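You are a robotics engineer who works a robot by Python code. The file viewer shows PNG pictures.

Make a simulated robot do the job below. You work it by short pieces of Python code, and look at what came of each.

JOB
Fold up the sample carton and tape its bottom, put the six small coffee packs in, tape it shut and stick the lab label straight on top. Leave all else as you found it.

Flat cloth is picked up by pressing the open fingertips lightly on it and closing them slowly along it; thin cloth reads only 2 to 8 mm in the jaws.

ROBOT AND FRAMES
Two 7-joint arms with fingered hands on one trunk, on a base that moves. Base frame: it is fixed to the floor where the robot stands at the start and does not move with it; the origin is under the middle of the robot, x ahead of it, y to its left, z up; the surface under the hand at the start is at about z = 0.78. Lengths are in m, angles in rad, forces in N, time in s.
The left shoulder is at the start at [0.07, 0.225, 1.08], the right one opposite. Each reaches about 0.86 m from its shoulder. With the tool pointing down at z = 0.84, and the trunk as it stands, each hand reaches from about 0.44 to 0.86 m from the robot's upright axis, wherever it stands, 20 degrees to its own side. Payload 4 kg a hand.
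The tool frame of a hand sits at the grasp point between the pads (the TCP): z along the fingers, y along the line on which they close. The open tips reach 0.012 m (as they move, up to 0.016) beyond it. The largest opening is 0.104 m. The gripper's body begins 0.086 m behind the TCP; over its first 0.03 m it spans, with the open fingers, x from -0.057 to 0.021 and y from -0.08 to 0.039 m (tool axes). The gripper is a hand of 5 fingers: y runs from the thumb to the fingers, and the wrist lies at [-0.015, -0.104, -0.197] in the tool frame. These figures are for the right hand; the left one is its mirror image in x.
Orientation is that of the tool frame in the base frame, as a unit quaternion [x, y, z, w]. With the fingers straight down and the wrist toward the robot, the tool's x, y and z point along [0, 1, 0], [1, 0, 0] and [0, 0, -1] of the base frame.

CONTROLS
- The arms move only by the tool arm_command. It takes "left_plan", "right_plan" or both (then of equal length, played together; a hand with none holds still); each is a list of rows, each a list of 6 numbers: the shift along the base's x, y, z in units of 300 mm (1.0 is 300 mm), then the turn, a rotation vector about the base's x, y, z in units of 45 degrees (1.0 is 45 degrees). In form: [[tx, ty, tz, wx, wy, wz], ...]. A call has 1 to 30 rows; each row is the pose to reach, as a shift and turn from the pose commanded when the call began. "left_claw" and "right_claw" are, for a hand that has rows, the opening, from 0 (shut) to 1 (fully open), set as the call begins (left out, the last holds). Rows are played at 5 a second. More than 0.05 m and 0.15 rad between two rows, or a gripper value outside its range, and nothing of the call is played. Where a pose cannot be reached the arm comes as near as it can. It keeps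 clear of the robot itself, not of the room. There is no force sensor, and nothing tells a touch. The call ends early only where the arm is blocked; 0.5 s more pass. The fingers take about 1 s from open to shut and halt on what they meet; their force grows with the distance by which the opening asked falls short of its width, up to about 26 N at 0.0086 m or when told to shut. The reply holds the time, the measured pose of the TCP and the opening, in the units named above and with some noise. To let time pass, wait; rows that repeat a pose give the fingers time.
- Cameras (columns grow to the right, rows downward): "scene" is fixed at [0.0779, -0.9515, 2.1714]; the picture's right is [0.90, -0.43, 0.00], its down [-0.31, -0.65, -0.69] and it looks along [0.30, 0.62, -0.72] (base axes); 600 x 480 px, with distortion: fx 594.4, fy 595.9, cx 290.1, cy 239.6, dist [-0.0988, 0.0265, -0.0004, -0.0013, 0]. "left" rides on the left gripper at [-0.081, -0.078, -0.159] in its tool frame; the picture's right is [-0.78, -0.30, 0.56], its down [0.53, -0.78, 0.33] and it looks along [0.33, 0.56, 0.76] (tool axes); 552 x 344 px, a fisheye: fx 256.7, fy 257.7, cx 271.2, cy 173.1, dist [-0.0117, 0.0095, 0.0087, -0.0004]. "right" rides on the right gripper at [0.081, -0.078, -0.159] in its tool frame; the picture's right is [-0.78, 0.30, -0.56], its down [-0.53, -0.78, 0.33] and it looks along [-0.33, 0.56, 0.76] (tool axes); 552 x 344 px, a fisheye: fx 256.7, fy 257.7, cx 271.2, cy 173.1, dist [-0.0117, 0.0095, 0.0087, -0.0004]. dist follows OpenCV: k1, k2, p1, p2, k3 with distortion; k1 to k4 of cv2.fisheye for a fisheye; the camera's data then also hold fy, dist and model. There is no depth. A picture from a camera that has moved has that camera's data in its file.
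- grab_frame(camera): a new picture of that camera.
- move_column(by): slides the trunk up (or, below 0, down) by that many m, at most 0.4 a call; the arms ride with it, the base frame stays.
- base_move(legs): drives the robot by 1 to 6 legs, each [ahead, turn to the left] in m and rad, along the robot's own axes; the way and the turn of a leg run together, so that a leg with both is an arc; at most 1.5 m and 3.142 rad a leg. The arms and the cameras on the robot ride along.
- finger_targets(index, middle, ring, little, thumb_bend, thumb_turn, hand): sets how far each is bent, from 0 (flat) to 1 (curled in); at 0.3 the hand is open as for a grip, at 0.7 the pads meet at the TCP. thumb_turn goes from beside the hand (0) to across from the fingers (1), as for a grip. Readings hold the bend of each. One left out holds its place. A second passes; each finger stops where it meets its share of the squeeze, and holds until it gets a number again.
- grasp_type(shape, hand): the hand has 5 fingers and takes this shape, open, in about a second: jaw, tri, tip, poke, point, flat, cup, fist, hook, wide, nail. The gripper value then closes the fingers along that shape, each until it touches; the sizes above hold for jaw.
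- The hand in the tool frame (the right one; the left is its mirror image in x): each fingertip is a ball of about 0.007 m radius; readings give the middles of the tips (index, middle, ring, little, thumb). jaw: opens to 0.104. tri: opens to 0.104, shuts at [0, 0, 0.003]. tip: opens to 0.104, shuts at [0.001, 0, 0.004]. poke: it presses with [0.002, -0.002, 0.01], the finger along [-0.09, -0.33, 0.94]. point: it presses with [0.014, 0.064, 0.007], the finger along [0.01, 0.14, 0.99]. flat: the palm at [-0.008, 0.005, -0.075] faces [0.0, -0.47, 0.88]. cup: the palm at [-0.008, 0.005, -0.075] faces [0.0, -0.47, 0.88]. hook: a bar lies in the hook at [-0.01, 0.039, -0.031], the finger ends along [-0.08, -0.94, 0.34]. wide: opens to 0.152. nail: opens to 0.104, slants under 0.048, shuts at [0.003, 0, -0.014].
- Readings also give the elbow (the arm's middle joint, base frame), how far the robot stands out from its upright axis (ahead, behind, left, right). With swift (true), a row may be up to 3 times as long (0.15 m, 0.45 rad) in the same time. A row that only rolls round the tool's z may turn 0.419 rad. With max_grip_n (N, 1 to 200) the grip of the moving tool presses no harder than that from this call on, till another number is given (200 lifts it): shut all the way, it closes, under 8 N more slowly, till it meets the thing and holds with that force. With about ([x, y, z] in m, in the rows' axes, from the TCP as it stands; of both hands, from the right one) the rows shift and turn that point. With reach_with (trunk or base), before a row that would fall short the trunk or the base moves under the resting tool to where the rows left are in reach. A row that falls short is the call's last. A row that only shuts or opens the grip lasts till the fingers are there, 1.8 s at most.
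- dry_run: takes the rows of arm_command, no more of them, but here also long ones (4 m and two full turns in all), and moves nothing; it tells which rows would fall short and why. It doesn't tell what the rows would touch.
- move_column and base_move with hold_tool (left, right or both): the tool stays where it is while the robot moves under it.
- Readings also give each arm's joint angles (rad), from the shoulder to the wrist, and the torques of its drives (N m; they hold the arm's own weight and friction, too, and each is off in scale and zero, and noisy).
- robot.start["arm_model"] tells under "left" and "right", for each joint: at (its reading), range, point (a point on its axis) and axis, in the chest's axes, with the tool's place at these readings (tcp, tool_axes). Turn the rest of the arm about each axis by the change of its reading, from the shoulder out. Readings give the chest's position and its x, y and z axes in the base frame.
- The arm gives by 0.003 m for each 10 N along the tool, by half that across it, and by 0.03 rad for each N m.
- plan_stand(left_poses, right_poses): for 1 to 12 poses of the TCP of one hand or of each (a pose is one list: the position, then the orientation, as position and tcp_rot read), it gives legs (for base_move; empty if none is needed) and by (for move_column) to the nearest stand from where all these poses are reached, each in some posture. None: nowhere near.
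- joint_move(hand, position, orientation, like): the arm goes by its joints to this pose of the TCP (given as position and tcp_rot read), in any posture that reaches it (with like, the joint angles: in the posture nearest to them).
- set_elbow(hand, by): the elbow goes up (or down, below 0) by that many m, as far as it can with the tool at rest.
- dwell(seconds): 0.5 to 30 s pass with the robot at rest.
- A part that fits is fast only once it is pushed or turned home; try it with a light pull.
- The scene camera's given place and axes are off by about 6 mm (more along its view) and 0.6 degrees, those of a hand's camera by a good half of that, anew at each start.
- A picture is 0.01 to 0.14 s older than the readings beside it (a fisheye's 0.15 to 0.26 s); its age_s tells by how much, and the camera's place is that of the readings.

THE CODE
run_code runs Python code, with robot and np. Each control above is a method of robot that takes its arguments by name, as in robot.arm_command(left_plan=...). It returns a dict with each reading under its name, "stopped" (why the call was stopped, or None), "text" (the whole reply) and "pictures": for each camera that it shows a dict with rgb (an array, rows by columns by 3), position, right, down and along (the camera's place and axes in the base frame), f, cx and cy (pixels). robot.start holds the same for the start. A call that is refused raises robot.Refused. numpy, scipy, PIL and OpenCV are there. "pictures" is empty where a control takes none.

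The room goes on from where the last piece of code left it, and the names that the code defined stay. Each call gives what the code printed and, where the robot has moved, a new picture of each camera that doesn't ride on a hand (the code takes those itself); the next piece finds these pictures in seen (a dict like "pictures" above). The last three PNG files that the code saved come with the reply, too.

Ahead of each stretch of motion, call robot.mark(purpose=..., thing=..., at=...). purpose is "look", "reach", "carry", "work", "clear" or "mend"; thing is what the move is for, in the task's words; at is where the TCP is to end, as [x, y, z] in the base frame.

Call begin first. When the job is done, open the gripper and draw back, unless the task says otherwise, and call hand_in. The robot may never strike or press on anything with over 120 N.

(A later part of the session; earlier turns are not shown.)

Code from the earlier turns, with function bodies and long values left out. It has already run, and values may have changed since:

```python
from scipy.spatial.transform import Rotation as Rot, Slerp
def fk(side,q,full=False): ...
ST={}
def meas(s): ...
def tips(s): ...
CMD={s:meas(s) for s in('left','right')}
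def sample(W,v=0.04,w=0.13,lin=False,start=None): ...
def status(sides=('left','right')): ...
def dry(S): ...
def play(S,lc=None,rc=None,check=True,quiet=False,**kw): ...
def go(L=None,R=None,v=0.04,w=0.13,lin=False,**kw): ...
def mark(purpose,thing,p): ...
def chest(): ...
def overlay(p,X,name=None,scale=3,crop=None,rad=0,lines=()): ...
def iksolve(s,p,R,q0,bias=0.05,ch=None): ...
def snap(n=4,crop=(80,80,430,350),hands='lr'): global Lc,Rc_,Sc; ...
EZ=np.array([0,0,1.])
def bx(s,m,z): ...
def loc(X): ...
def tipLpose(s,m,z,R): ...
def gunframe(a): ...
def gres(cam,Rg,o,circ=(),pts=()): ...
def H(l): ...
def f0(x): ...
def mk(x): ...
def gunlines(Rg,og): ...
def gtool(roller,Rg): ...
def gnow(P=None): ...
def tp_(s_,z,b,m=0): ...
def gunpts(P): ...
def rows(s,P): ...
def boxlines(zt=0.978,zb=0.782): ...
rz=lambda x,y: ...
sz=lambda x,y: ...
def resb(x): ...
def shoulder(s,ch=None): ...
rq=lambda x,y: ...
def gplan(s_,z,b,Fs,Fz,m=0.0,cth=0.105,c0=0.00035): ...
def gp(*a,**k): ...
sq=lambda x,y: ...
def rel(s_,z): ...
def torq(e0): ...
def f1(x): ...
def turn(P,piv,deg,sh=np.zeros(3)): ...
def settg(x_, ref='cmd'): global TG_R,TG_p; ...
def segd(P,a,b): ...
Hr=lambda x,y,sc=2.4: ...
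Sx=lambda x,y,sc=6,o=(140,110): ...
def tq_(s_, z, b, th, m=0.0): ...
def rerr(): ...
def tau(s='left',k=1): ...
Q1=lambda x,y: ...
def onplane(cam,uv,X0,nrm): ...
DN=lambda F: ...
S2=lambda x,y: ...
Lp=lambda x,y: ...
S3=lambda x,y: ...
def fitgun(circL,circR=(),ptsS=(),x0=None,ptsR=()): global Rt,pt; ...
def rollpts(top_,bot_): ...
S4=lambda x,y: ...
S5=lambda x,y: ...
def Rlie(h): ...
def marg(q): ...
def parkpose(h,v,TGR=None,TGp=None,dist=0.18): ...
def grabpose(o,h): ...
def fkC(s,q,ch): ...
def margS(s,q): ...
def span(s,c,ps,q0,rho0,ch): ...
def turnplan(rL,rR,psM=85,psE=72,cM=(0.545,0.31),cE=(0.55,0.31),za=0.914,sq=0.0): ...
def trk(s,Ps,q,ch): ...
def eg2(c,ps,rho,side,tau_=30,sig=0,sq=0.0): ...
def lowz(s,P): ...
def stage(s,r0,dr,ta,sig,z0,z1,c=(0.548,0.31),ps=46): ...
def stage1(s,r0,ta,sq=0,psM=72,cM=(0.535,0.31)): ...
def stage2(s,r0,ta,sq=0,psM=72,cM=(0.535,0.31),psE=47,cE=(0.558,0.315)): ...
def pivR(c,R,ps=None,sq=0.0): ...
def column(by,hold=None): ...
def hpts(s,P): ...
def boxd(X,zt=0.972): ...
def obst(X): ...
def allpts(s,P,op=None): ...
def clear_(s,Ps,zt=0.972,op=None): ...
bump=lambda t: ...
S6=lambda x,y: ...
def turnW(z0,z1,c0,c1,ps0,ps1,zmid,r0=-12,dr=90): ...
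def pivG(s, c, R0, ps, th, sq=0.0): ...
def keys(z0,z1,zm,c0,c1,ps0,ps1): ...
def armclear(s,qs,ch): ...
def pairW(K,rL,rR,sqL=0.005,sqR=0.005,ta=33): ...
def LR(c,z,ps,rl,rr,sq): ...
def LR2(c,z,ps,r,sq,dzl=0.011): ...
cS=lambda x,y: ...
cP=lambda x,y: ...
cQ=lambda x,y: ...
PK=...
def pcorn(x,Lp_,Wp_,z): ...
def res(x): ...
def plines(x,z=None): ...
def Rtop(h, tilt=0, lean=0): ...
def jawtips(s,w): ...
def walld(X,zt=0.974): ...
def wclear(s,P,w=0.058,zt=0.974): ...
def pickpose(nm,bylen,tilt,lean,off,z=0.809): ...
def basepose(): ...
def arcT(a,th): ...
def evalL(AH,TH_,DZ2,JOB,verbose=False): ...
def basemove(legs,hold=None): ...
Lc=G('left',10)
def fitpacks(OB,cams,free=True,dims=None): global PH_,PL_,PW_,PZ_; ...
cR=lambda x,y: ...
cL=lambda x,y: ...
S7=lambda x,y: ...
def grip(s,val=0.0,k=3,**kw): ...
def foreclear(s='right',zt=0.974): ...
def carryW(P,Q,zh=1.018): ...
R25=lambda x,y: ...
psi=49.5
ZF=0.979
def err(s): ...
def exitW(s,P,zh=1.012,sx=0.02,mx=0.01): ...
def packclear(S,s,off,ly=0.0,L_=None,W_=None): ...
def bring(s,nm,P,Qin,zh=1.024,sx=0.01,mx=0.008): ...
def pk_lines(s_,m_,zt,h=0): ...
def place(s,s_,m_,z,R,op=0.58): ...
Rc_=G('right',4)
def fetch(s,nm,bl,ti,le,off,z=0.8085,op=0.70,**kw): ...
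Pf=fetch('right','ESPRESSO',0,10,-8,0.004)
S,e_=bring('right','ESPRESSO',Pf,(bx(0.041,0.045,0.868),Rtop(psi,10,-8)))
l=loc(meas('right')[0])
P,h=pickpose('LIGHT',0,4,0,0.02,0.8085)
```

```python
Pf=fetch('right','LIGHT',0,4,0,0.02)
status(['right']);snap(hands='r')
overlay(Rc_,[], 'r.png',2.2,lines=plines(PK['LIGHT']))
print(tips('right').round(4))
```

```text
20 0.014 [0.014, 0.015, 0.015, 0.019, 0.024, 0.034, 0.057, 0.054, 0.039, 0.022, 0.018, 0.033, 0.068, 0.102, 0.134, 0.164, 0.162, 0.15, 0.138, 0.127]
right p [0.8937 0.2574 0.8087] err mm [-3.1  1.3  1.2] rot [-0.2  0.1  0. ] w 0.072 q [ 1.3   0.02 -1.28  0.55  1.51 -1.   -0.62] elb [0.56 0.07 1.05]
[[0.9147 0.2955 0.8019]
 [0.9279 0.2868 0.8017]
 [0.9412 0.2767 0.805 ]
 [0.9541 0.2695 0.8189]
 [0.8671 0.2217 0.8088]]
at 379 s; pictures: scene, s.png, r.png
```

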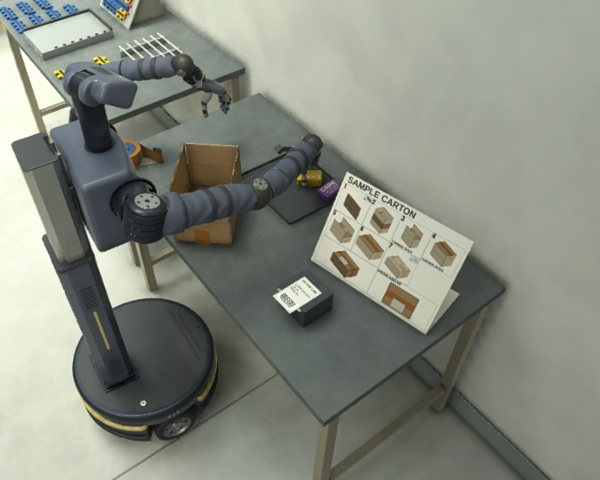

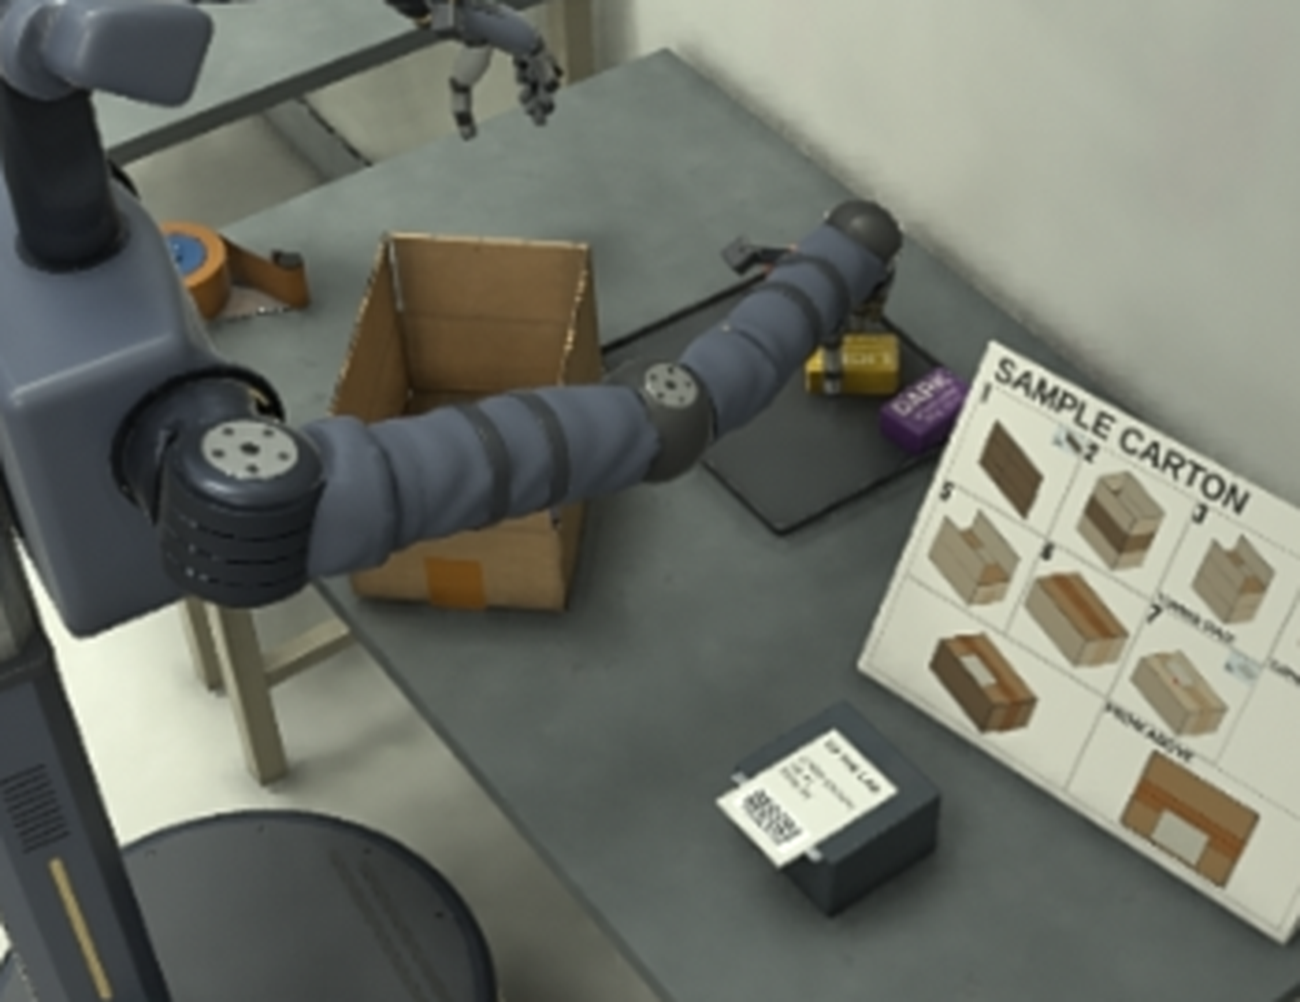

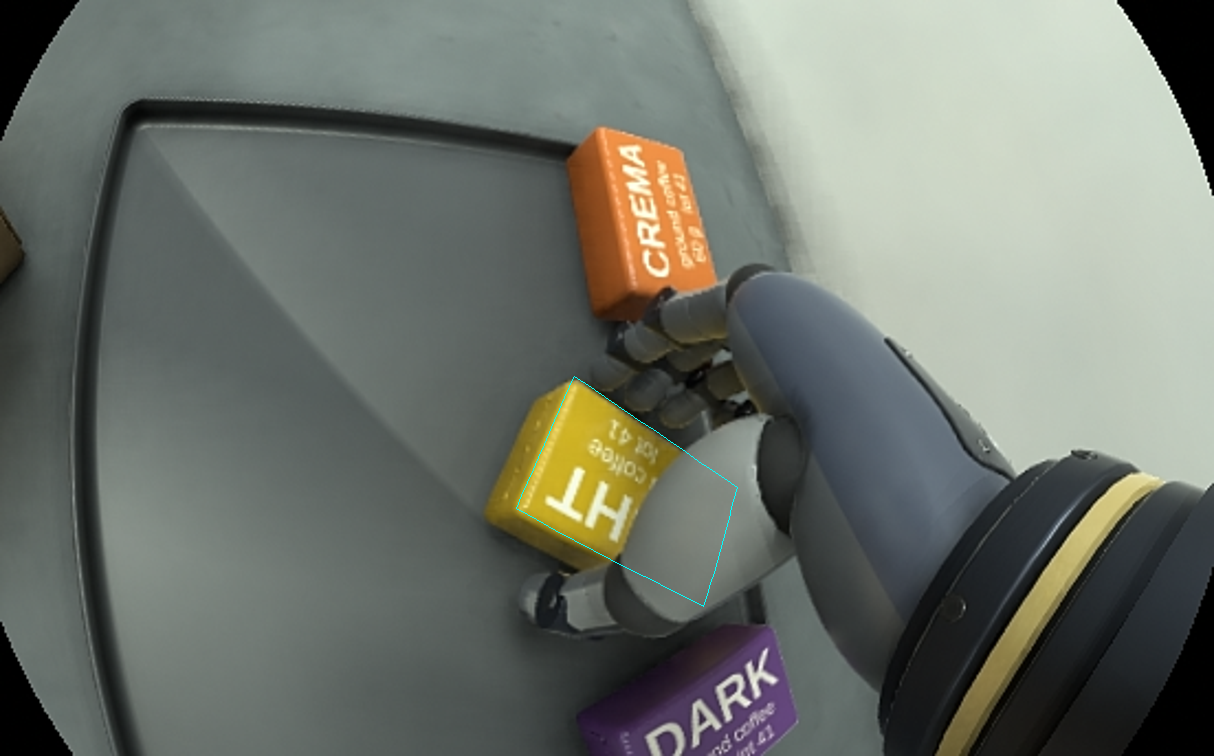

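```python
grip('right',0.0,k=1,max_grip_n=10)
assert 0.044<ST['right_grip_width']<0.056
S,e_=bring('right','LIGHT',Pf,(bx(0.041,-0.021,0.868),Rtop(psi,4,0)))
pc=packclear(S,'right',0.02);print(pc)
assert min(pc)>0.002
mark('carry','coffee pack LIGHT',bx(0.041,-0.0245,0.8135))
play(S)
print(loc(meas('right')[0]),foreclear('right',ZF))
snap(hands='r')
l=loc(meas('right')[0])
overlay(Rc_,[], 'r.png',2.2,lines=pk_lines(l[0]-0.003,l[1]-0.02,l[2]+0.0105)+pk_lines(0.038,0.0435,0.824)+pk_lines(-0.038,0.043,0.824)+pk_lines(-0.037,-0.0445,0.824)+[(bx(0.131,0.0885,0.79),bx(-0.131,0.0885,0.79)),(bx(0.129,0.0885,0.79),bx(0.129,-0.0885,0.79))]);
```

```text
right w 0.0502 [0.52, 0.51, 0.52, 0.58, 0.5, 1.0] None
22 0.009
[0.192, 0.192, 0.191, 0.189, 0.184, 0.176, 0.156, 0.128, 0.101, 0.069, 0.035, 0.023, 0.022, 0.02, 0.025, 0.025, 0.017, 0.013, 0.011, 0.009, 0.007, 0.005]
right p [0.5851 0.3332 0.868 ] err mm [-5.   1.8  1.6] rot [-0.1  0.1  0.3] w 0.0447 q [ 1.36  0.4  -1.55  2.12  0.96 -1.21  0.82] elb [ 0.53 -0.06  1.06]
[ 0.0404 -0.019   0.868 ] 0.052
at 388 s; pictures: scene, s.png, r.png
```

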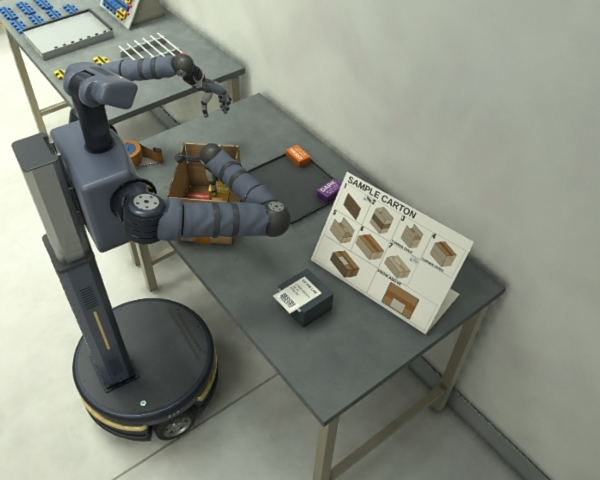

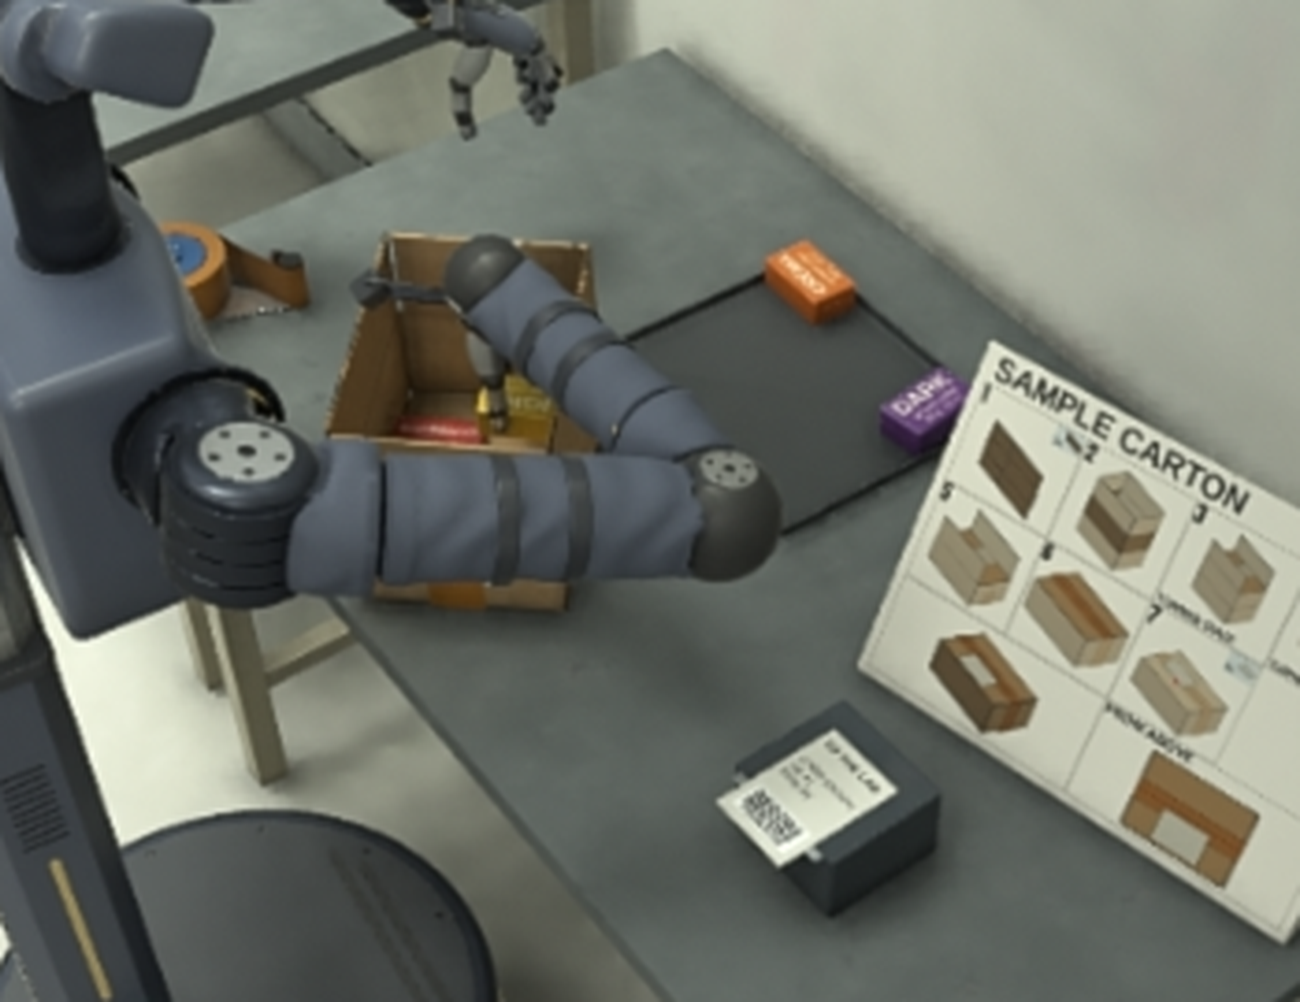

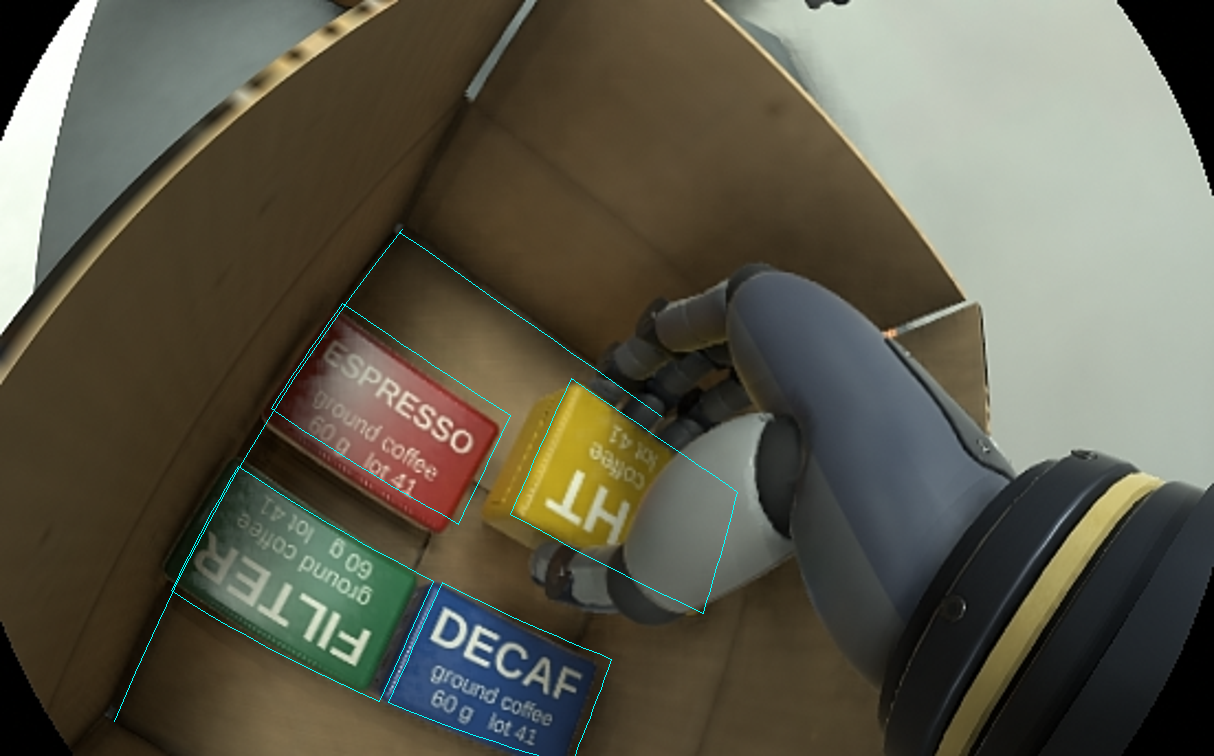

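```python
place('right',0.040,-0.0225,0.8135,Rtop(psi,4,0))
snap(hands='r')
overlay(Rc_,[], 'r.png',2.2,lines=pk_lines(0.037,-0.043,0.824)+pk_lines(0.033,0.047,0.824)+pk_lines(-0.038,0.046,0.824)+pk_lines(-0.037,-0.0445,0.824));
```

```text
placed [ 0.038  -0.0241  0.8147] fore 0.005 err [-5.1 -0.7  2.8]
right w 0.0622 [0.47, 0.47, 0.47, 0.47, 0.45, 1.0] None
at 393 s; pictures: scene, s.png, r.png
```

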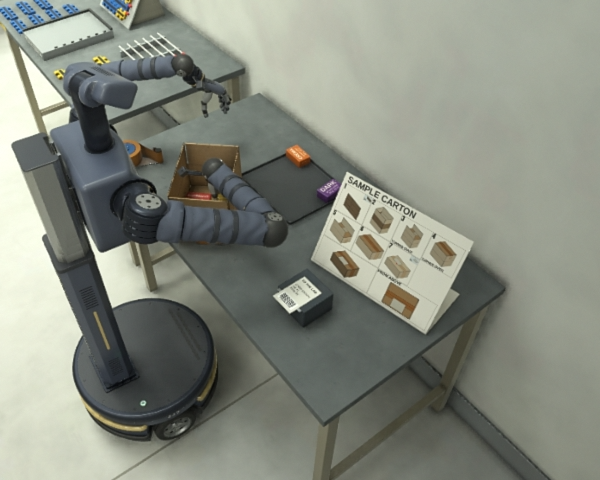

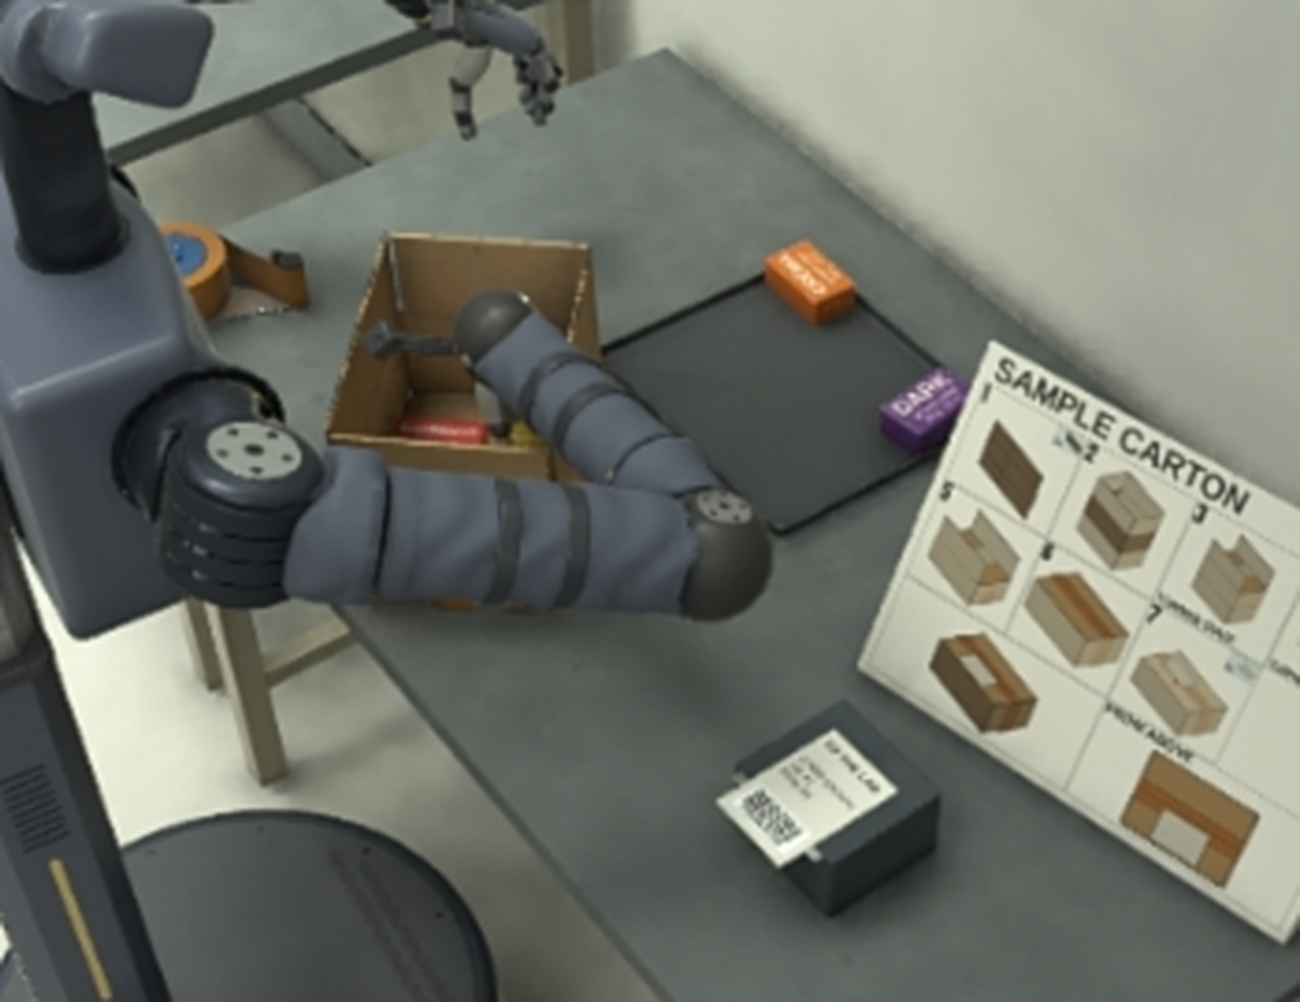

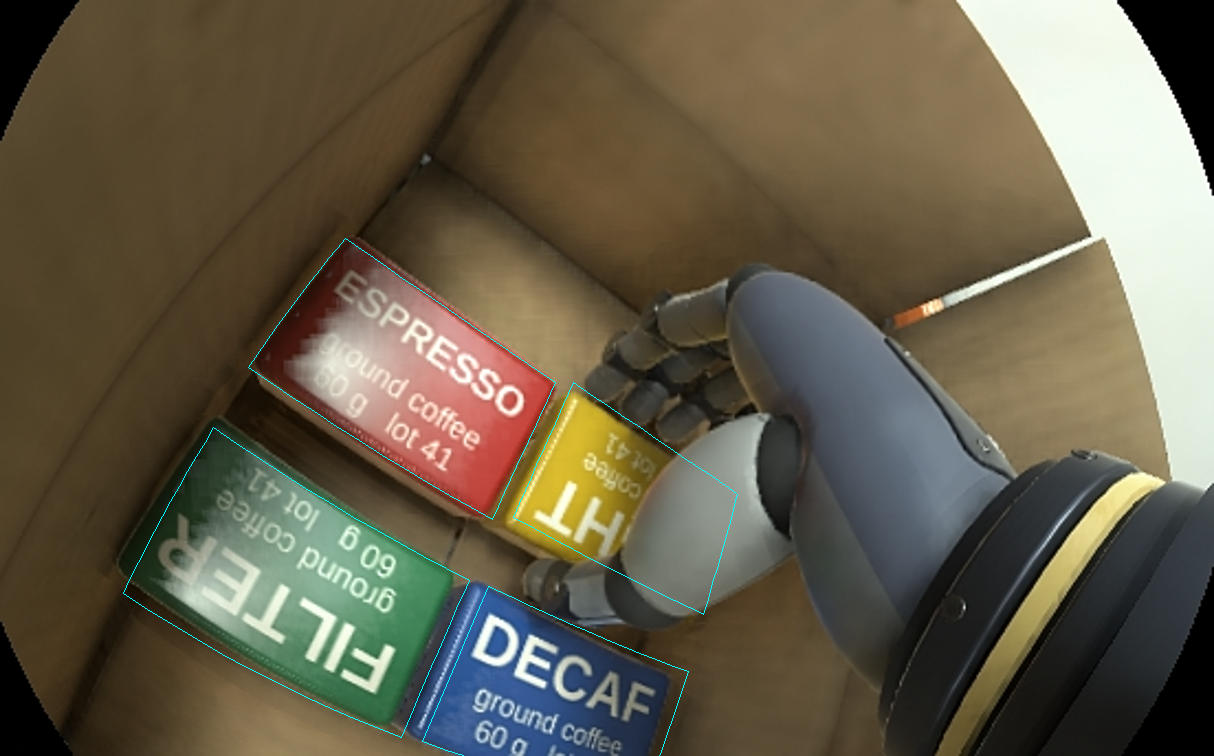

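```python
for ti in (0,4,8,12):
    print('L tilt',ti,[(m_,wclear('left',(bx(-0.008,m_,0.844),Rtop(psi-90,ti,5)),0.062,ZF)[0].item(),wclear('left',(bx(-0.008,m_,0.844),Rtop(psi-90,ti,5)),0.062,ZF)[1]) for m_ in(-0.01,-0.015,-0.02,-0.025)])
for ti in (0,4,8):
  for le in (-5,0):
    print('R tilt',ti,le,[(m_,)+tuple(np.array(wclear('right',(bx(0.003,m_,0.844),Rtop(psi,ti,le)),0.098,ZF)).tolist()) for m_ in(0.04,0.045,0.05,0.055)])
for ti in (0,4,8):
    PL,h=pickpose('CREMA',0,ti,5,-0.008,0.8085)
    q,e,a,el=iksolve('left',*PL,np.array(ST['left_joint angles']));print(ti,h,q.round(2),round(e,4),round(a,3),el.round(2),armclear('left',[q],chest()))
    c,C=chest();p,r,pts,ax=fk('left',q,True);P=c+pts@C.T;X=np.array([P[3]+(P[5]-P[3])*t for t in np.linspace(0,1,15)]);print((walld(X,ZF)-0.042).min(),np.linalg.norm(P[5]-shoulder('left')))
PR,h=pickpose('DARK',1,4,-5,0.006,0.8085)
q,e,a,el=iksolve('right',*PR,np.array(ST['right_joint angles']));print(h,q.round(2),round(e,4),round(a,3),el.round(2))
XL,rl=allpts('left',PL,jawtips('left',0.07));XR,rr=allpts('right',PR,jawtips('right',0.1))
print((np.linalg.norm(XL[:,None]-XR[None],axis=2)-rl[:,None]-rr[None]).min())
print(XR[-5:].round(3))
```

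```text
L tilt 0 [(-0.01, -0.007, 2), (-0.015, -0.002, 2), (-0.02, 0.003, 9), (-0.025, -0.003, 9)]
L tilt 4 [(-0.01, 0.004, 2), (-0.015, 0.005, 9), (-0.02, -0.001, 9), (-0.025, -0.006, 9)]
L tilt 8 [(-0.01, 0.007, 9), (-0.015, 0.002, 9), (-0.02, -0.003, 9), (-0.025, -0.008, 9)]
L tilt 12 [(-0.01, 0.004, 9), (-0.015, -0.001, 9), (-0.02, -0.006, 9), (-0.025, -0.011, 9)]
R tilt 0 -5 [(0.04, 0.021, 1.0), (0.045, 0.019, 4.0), (0.05, 0.016, 4.0), (0.055, 0.014, 4.0)]
R tilt 0 0 [(0.04, 0.012, 4.0), (0.045, 0.01, 4.0), (0.05, 0.009, 4.0), (0.055, 0.009, 10.0)]
R tilt 4 -5 [(0.04, 0.026, 3.0), (0.045, 0.023, 4.0), (0.05, 0.021, 4.0), (0.055, 0.018, 10.0)]
R tilt 4 0 [(0.04, 0.016, 4.0), (0.045, 0.015, 4.0), (0.05, 0.014, 4.0), (0.055, 0.009, 10.0)]
R tilt 8 -5 [(0.04, 0.03, 3.0), (0.045, 0.027, 4.0), (0.05, 0.023, 9.0), (0.055, 0.018, 9.0)]
R tilt 8 0 [(0.04, 0.02, 4.0), (0.045, 0.019, 4.0), (0.05, 0.014, 10.0), (0.055, 0.009, 10.0)]
0 -1.1684926659250436 [ 1.22  0.26 -1.23  0.89  0.78 -0.99  0.79] 0.0 0.0 [0.59 0.57 1.02] [0.152 0.281 0.174]
0.06189702545397582 0.5955281670816575
4 -1.1684926659250436 [ 1.25  0.21 -1.22  0.78  0.87 -1.02  0.7 ] 0.0 0.0 [0.6  0.55 1.03] [0.166 0.298 0.18 ]
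0.05788925360409702 0.6074534966663516
8 -1.1684926659250436 [ 1.28  0.15 -1.21  0.64  0.95 -1.05  0.59] 0.0 0.0 [0.6  0.53 1.04] [0.183 0.32  0.186]
0.05107665328565162 0.6201531930057497
7.119193834523401 [ 1.24  0.21 -1.2   0.77  1.03 -0.97  0.35] 0.0 0.0 [0.55 0.   1.03]
0.049460168707613925
[[0.98  0.171 0.801]
 [0.982 0.154 0.8  ]
 [0.984 0.138 0.802]
 [0.989 0.121 0.815]
 [0.868 0.15  0.809]]
at 393 s; pictures: none, as the robot has not moved
```

```python
PL,h=pickpose('CREMA',0,3,5,-0.008,0.812)
PR,h=pickpose('DARK',1,1,-2,0.008,0.8115)
SR=sample({'right':exitW('right',PR)},[0.02,0.04,0.04,0.047,0.045,0.035],0.14)['right']
N=len(SR);p0,R0=CMD['left']
WL=[(p0*0.35+0.65*PL[0]+np.array([0,0.015,0.075]),Slerp([0,1],Rot.from_matrix([R0,PL[1]]))(0.7).as_matrix()),(PL[0]+0.06*EZ+[0,0.004,0],PL[1])]
SL=sample({'left':WL},[0.02,0.016],0.14)['left'];print(N,len(SL))
SL=[CMD['left']]*(N-len(SL))+SL
print([wclear('right',X,0.06,ZF)[0].item() for X in SR])
dm=[]
for a,b in zip(SL,SR):
    XL,rl=allpts('left',a,jawtips('left',0.07));XR,rr=allpts('right',b,jawtips('right',0.1));dm.append((np.linalg.norm(XL[:,None]-XR[None],axis=2)-rl[:,None]-rr[None]).min().round(3).item())
print(dm)
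S={'left':SL,'right':SR};print(dry(S))
assert min(dm)>0.025
mark('reach','coffee packs CREMA and DARK',PR[0]);play(S,lc=0.70,quiet=True)
PL=(PL[0]-err('left'),PL[1]);PR=(PR[0]-err('right'),PR[1])
snap()
overlay(Rc_,[], 'r.png',2.2,lines=plines(PK['DARK'])+plines(PK['CREMA']));overlay(Lc,[], 'l.png',2.2,lines=plines(PK['DARK'])+plines(PK['CREMA']));status()
```

```text
22 18
[0.003, 0.003, 0.004, 0.009, 0.017, 0.029, 0.048, 0.06, 0.051, 0.034, 0.02, 0.026, 0.055, 0.094, 0.13, 0.159, 0.184, 0.195, 0.193, 0.189, 0.184, 0.177]
[0.232, 0.222, 0.207, 0.188, 0.167, 0.154, 0.146, 0.143, 0.141, 0.133, 0.115, 0.098, 0.089, 0.089, 0.095, 0.1, 0.109, 0.088, 0.069, 0.057, 0.047, 0.042]
every row is in reach
left fingertips at the last pose, as now bent (base frame): [[0.893, 0.54, 0.867], [0.89, 0.557, 0.866], [0.887, 0.572, 0.867], [0.886, 0.59, 0.878], [0.824, 0.532, 0.872]]
right fingertips at the last pose, as now bent (base frame): [[0.903, 0.358, 0.869], [0.908, 0.342, 0.868], [0.914, 0.327, 0.872], [0.921, 0.313, 0.883], [0.834, 0.329, 0.871]]
left p [0.9486 0.3566 0.8717] err mm [-4.2 -4.7 -0.3] rot [-0.6  0.6  0.7] w 0.0753 q [ 1.34  0.27 -1.22  0.92  0.91 -1.14  0.76] elb [0.6  0.57 1.06]
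right p [0.9208 0.1621 0.8743] err mm [-3.3  2.7  2.8] rot [-0.1  0.2  0.2] w 0.0621 q [ 1.42  0.3  -1.42  0.97  1.12 -1.    0.53] elb [ 0.55 -0.02  1.08]
at 400 s; pictures: scene, s.png, r.png, l.png
```

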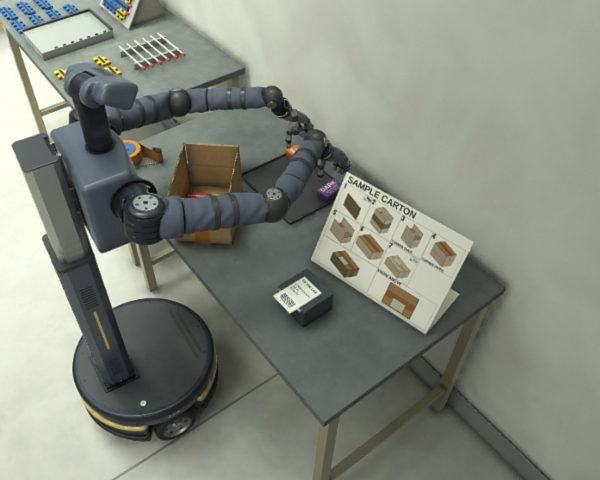

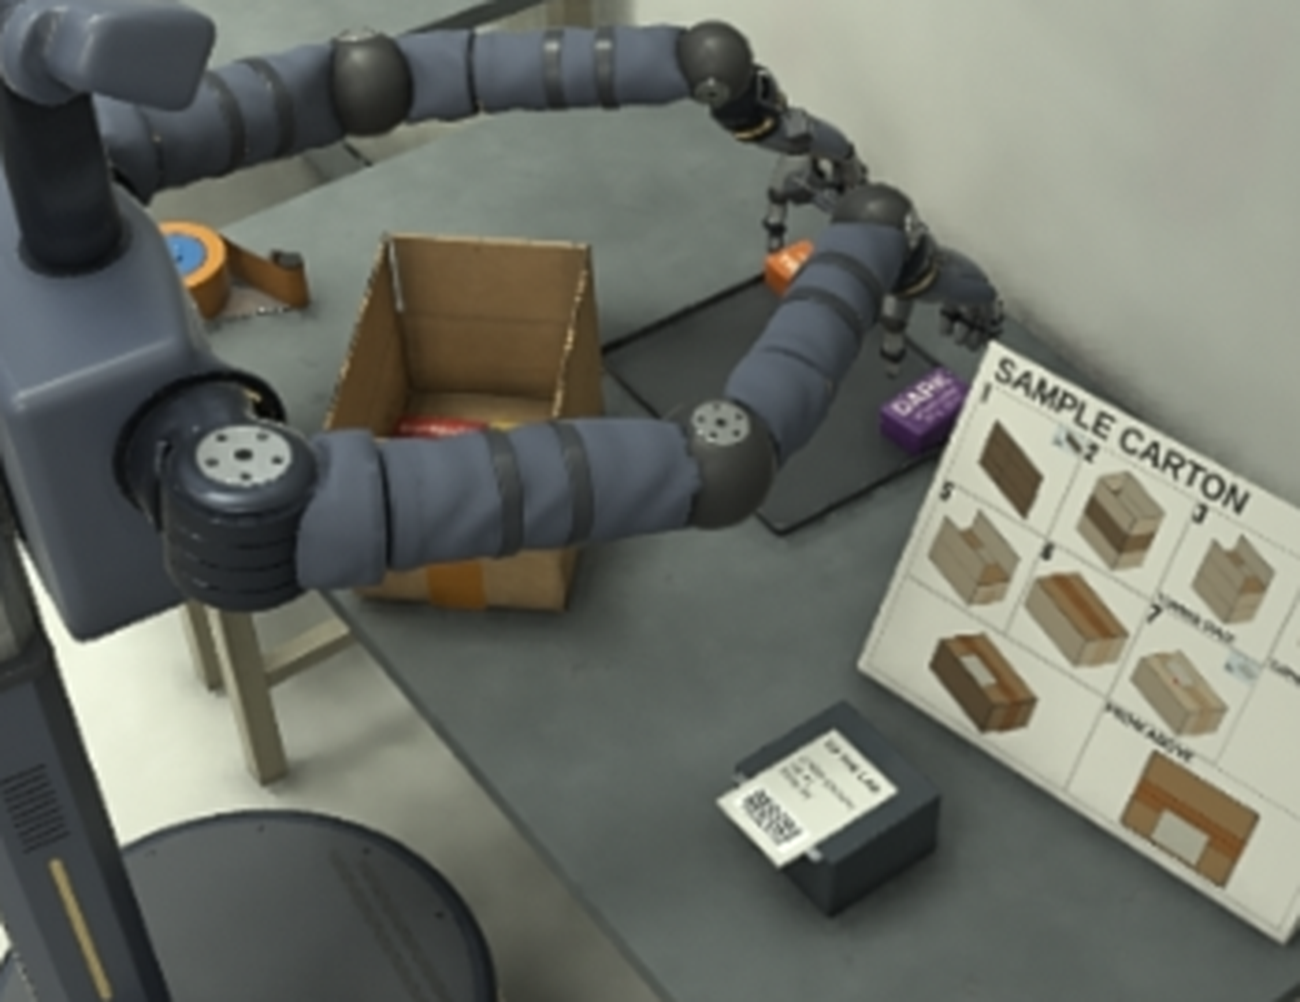

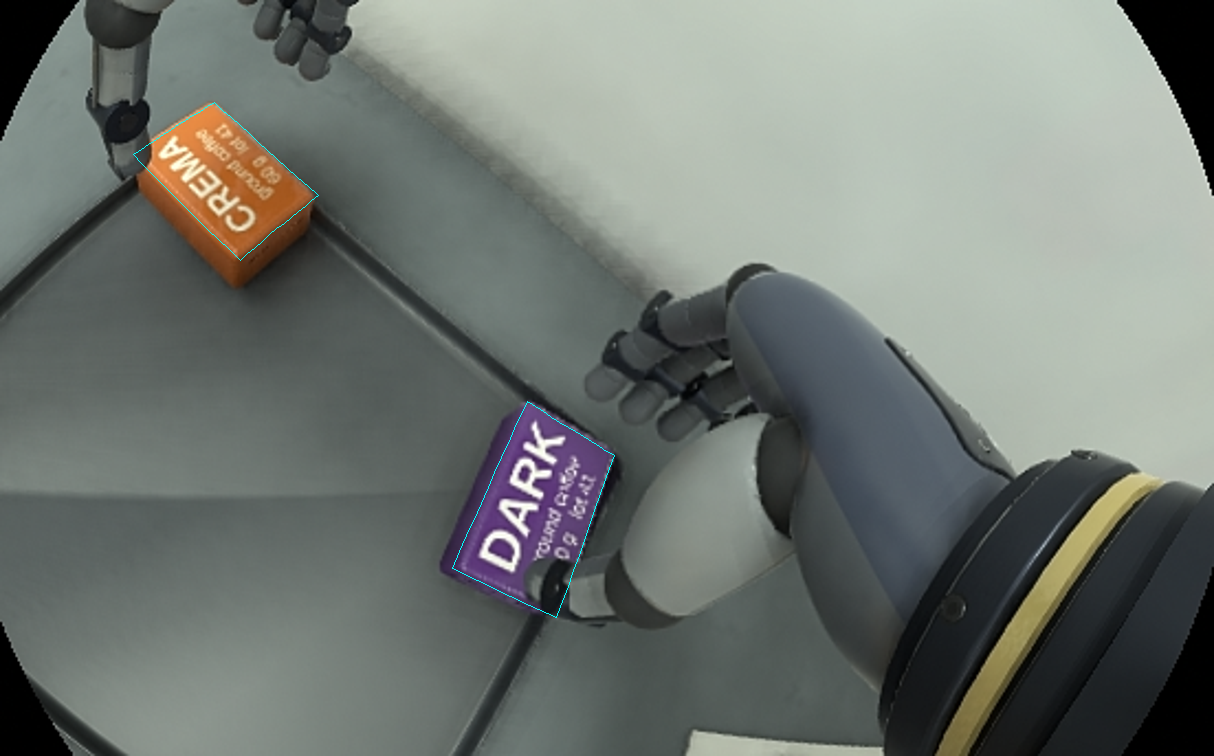

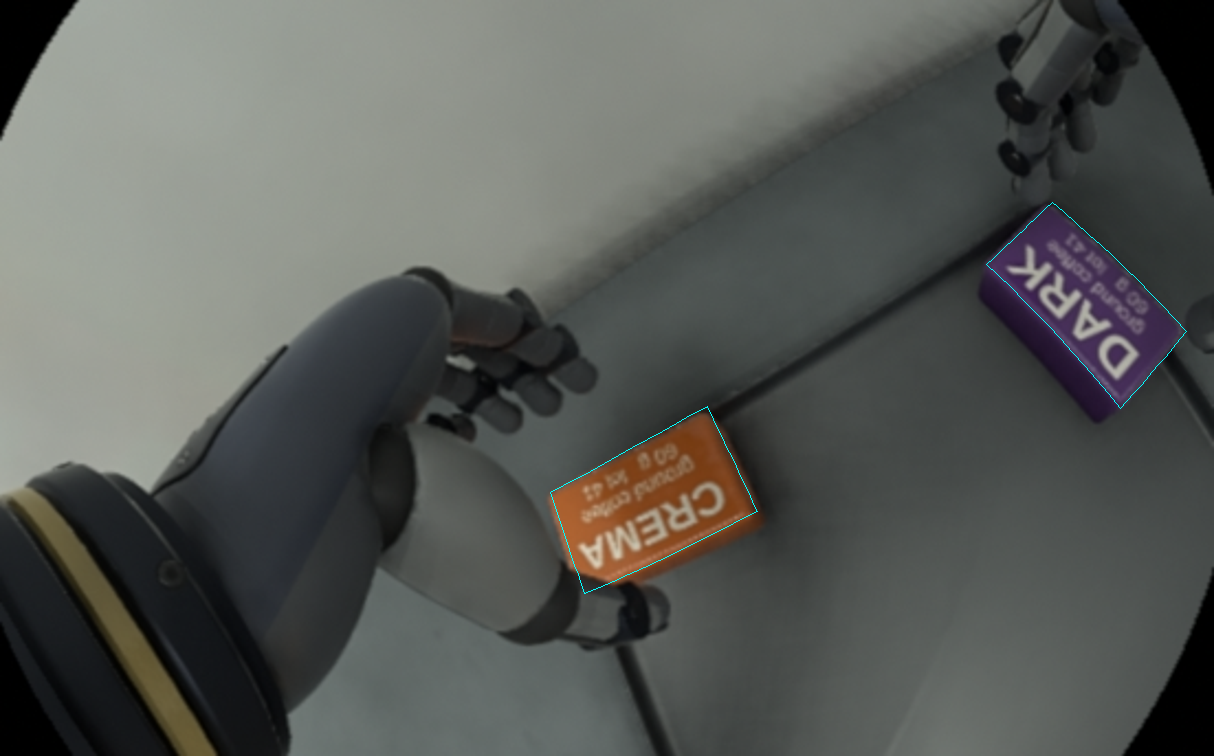

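```python
go(L=[(PL[0]+0.022*EZ,PL[1]),PL],R=[(PR[0]+0.022*EZ,PR[1]),PR],v=[0.012,0.009],rc=1.0)
print(tips('left').round(4),tips('right').round(4))
snap()
overlay(Rc_,[], 'r.png',2.2,lines=plines(PK['DARK'])+plines(PK['CREMA']));overlay(Lc,[], 'l.png',2.2,lines=plines(PK['DARK'])+plines(PK['CREMA']));
```

```text
left p [0.9532 0.3589 0.8128] err mm [-3.9 -3.2  0.5] rot [-0.8  0.6  0.7] w 0.0753 q [ 1.25  0.23 -1.23  0.81  0.87 -1.03  0.73] elb [0.6  0.56 1.03]
right p [0.923  0.1579 0.8084] err mm [-4.5  1.2 -0.3] rot [-0.1  0.2  0.2] w 0.0989 q [ 1.31  0.26 -1.43  0.88  1.08 -0.89  0.5 ] elb [ 0.55 -0.01  1.05]
[[0.9959 0.3513 0.8068]
 [0.9959 0.3683 0.8051]
 [0.9969 0.3862 0.8068]
 [0.9961 0.4001 0.8177]
 [0.9087 0.3593 0.8125]] [[0.9802 0.1713 0.8048]
 [0.9832 0.154  0.8028]
 [0.9862 0.139  0.8065]
 [0.9822 0.1213 0.8232]
 [0.8639 0.1499 0.8083]]
at 402 s; pictures: scene, s.png, r.png, l.png
```

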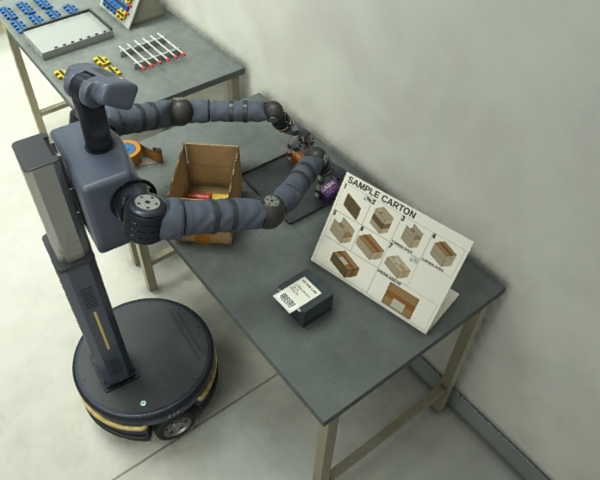

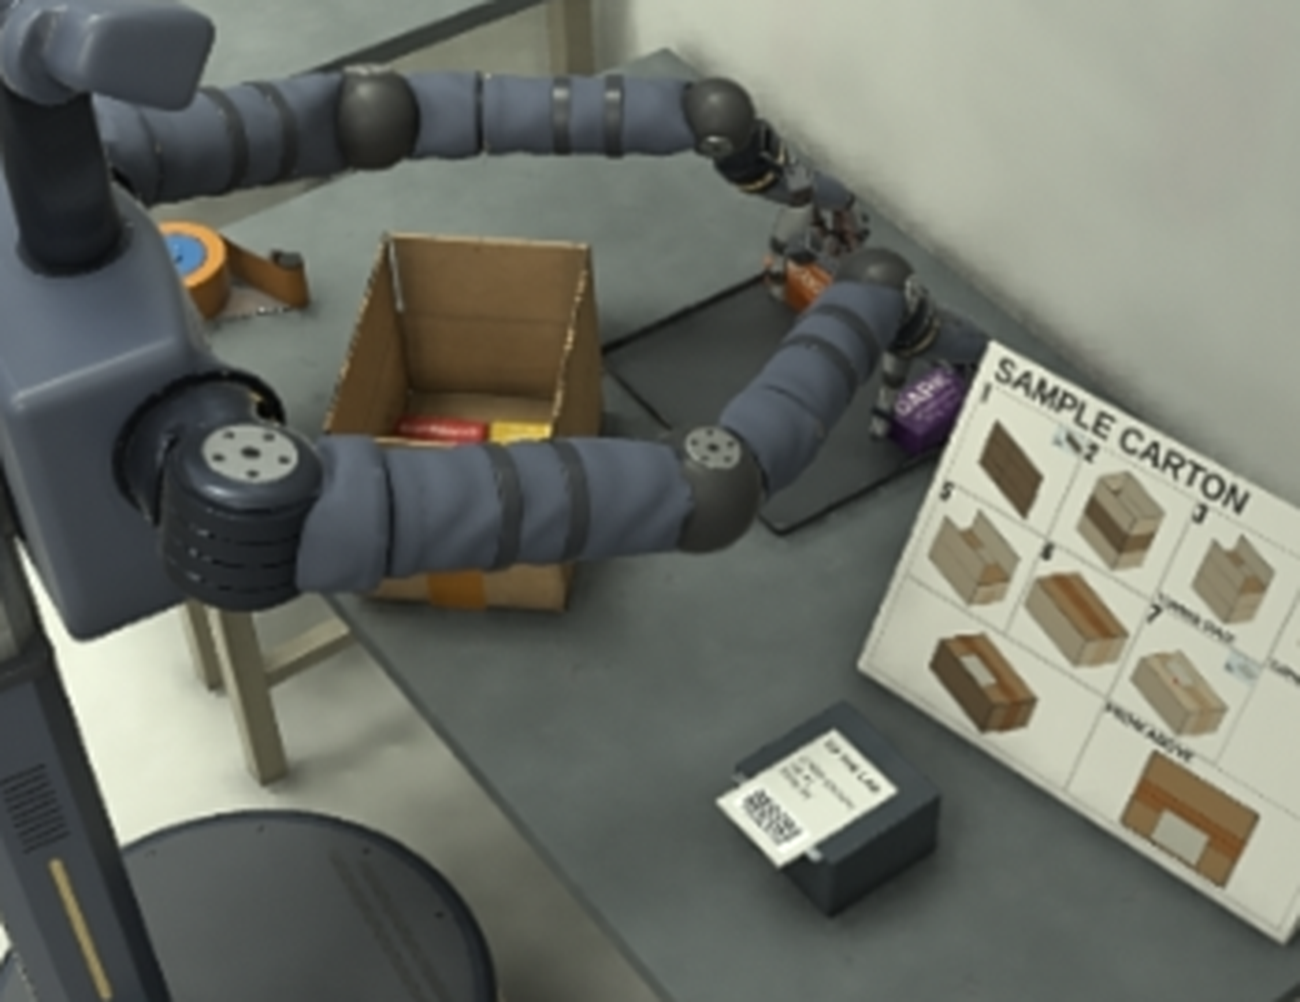

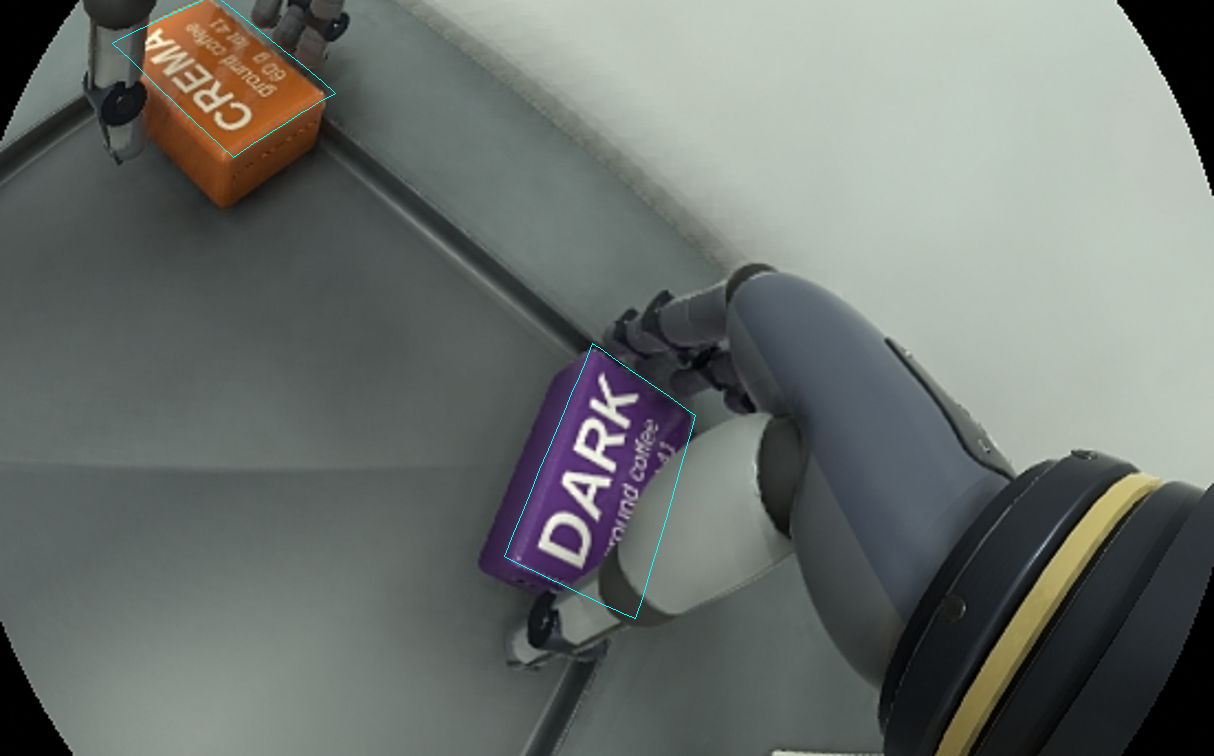

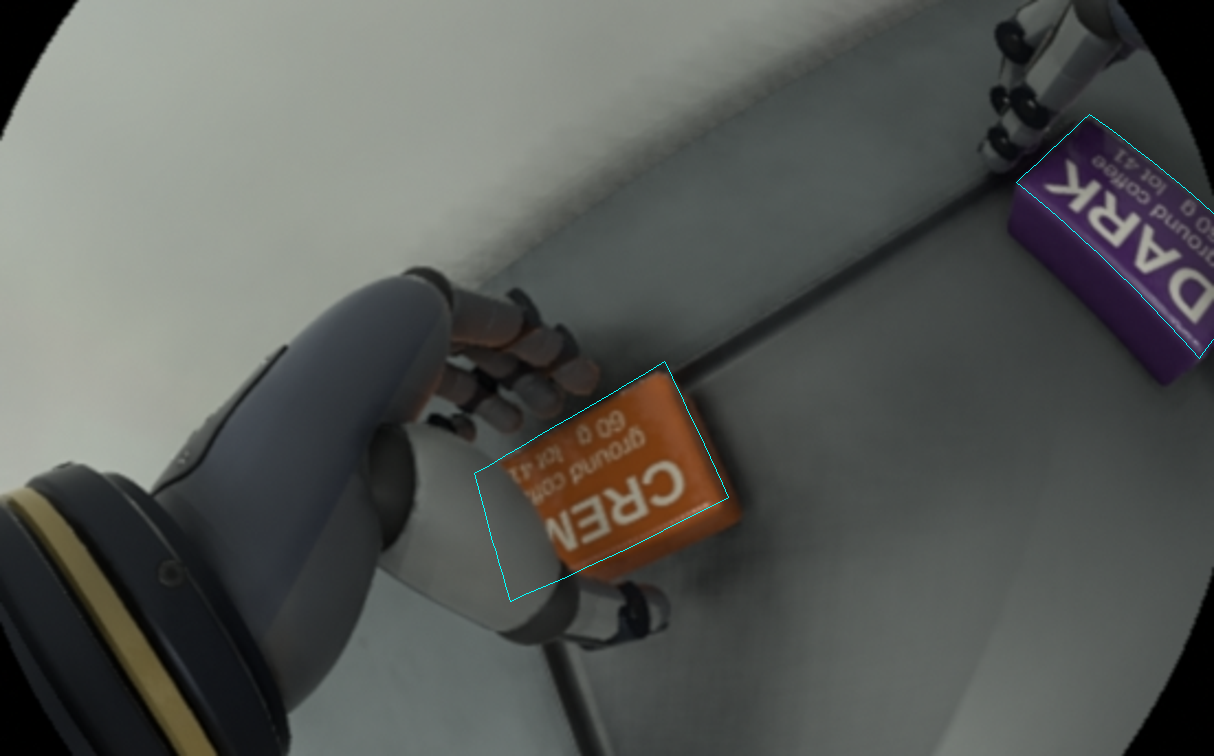

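```python
grip('left',0.0,k=1,max_grip_n=10)
assert 0.044<ST['left_grip_width']<0.056
RinL=Rtop(psi-90,3,5)
S,e_=bring('left','CREMA',PL,(bx(-0.007,-0.014,0.885),RinL),zh=1.028,sx=-0.007,mx=-0.012)
pc=packclear(S,'left',-0.007);print(pc)
print([wclear('left',(X[0]+e_,X[1]),0.055,ZF)[0].item() for X in S['left']])
qs,E,els=trk('left',S['left'],np.array(ST['left_joint angles']),chest());print(E,qs[::4].round(2),els[::4].round(2))
print(dry(S))
dm=[]
for a in S['left']:
    XL,rl=allpts('left',a,jawtips('left',0.055));XR,rr=allpts('right',CMD['right']);c,C=chest();p,r,pts,ax=fk('right',ST['right_joint angles'],True);Pq=c+pts@C.T
    XR=np.r_[XR,[Pq[3]+(Pq[5]-Pq[3])*t for t in np.linspace(0,1,8)]];rr=np.r_[rr,[0.045]*8]
    dm.append((np.linalg.norm(XL[:,None]-XR[None],axis=2)-rl[:,None]-rr[None]).min().round(3).item())
print(dm)
```

```text
left w 0.0468 [0.55, 0.54, 0.55, 0.44, 0.49, 1.0] None
23 0.006
[0.228, 0.228, 0.227, 0.223, 0.215, 0.204, 0.179, 0.147, 0.115, 0.086, 0.052, 0.028, 0.027, 0.026, 0.033, 0.047, 0.054, 0.051, 0.049, 0.049, 0.049, 0.049, 0.049]
[0.137, 0.143, 0.153, 0.165, 0.175, 0.17, 0.155, 0.137, 0.112, 0.083, 0.053, 0.04, 0.047, 0.034, 0.036, 0.044, 0.048, 0.041, 0.033, 0.016, 0.007, 0.006, 0.006]
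1.3116754761938991e-05 [[ 1.27  0.23 -1.22  0.8   0.87 -1.04  0.7 ]
 [ 1.41  0.29 -1.16  0.95  0.96 -1.23  0.62]
 [ 1.48  0.47 -1.09  1.42  1.13 -1.46  0.63]
 [ 1.54  0.64 -1.19  2.04  1.28 -1.5   0.96]
 [ 1.66  0.63 -1.25  2.37  1.38 -1.46  1.18]
 [ 1.48  0.66 -1.45  2.43  1.06 -1.36  1.2 ]] [[0.6  0.56 1.04]
 [0.61 0.58 1.08]
 [0.6  0.64 1.11]
 [0.57 0.69 1.12]
 [0.57 0.68 1.16]
 [0.57 0.69 1.1 ]]
every row is in reach
left fingertips at the last pose, as now bent (base frame): [[0.5, 0.386, 0.88], [0.508, 0.401, 0.879], [0.516, 0.416, 0.881], [0.538, 0.422, 0.891], [0.447, 0.421, 0.885]]
[0.048, 0.054, 0.066, 0.088, 0.115, 0.123, 0.118, 0.109, 0.092, 0.081, 0.083, 0.103, 0.132, 0.16, 0.169, 0.175, 0.178, 0.176, 0.173, 0.175, 0.178, 0.184, 0.192]
at 403 s; pictures: scene
```

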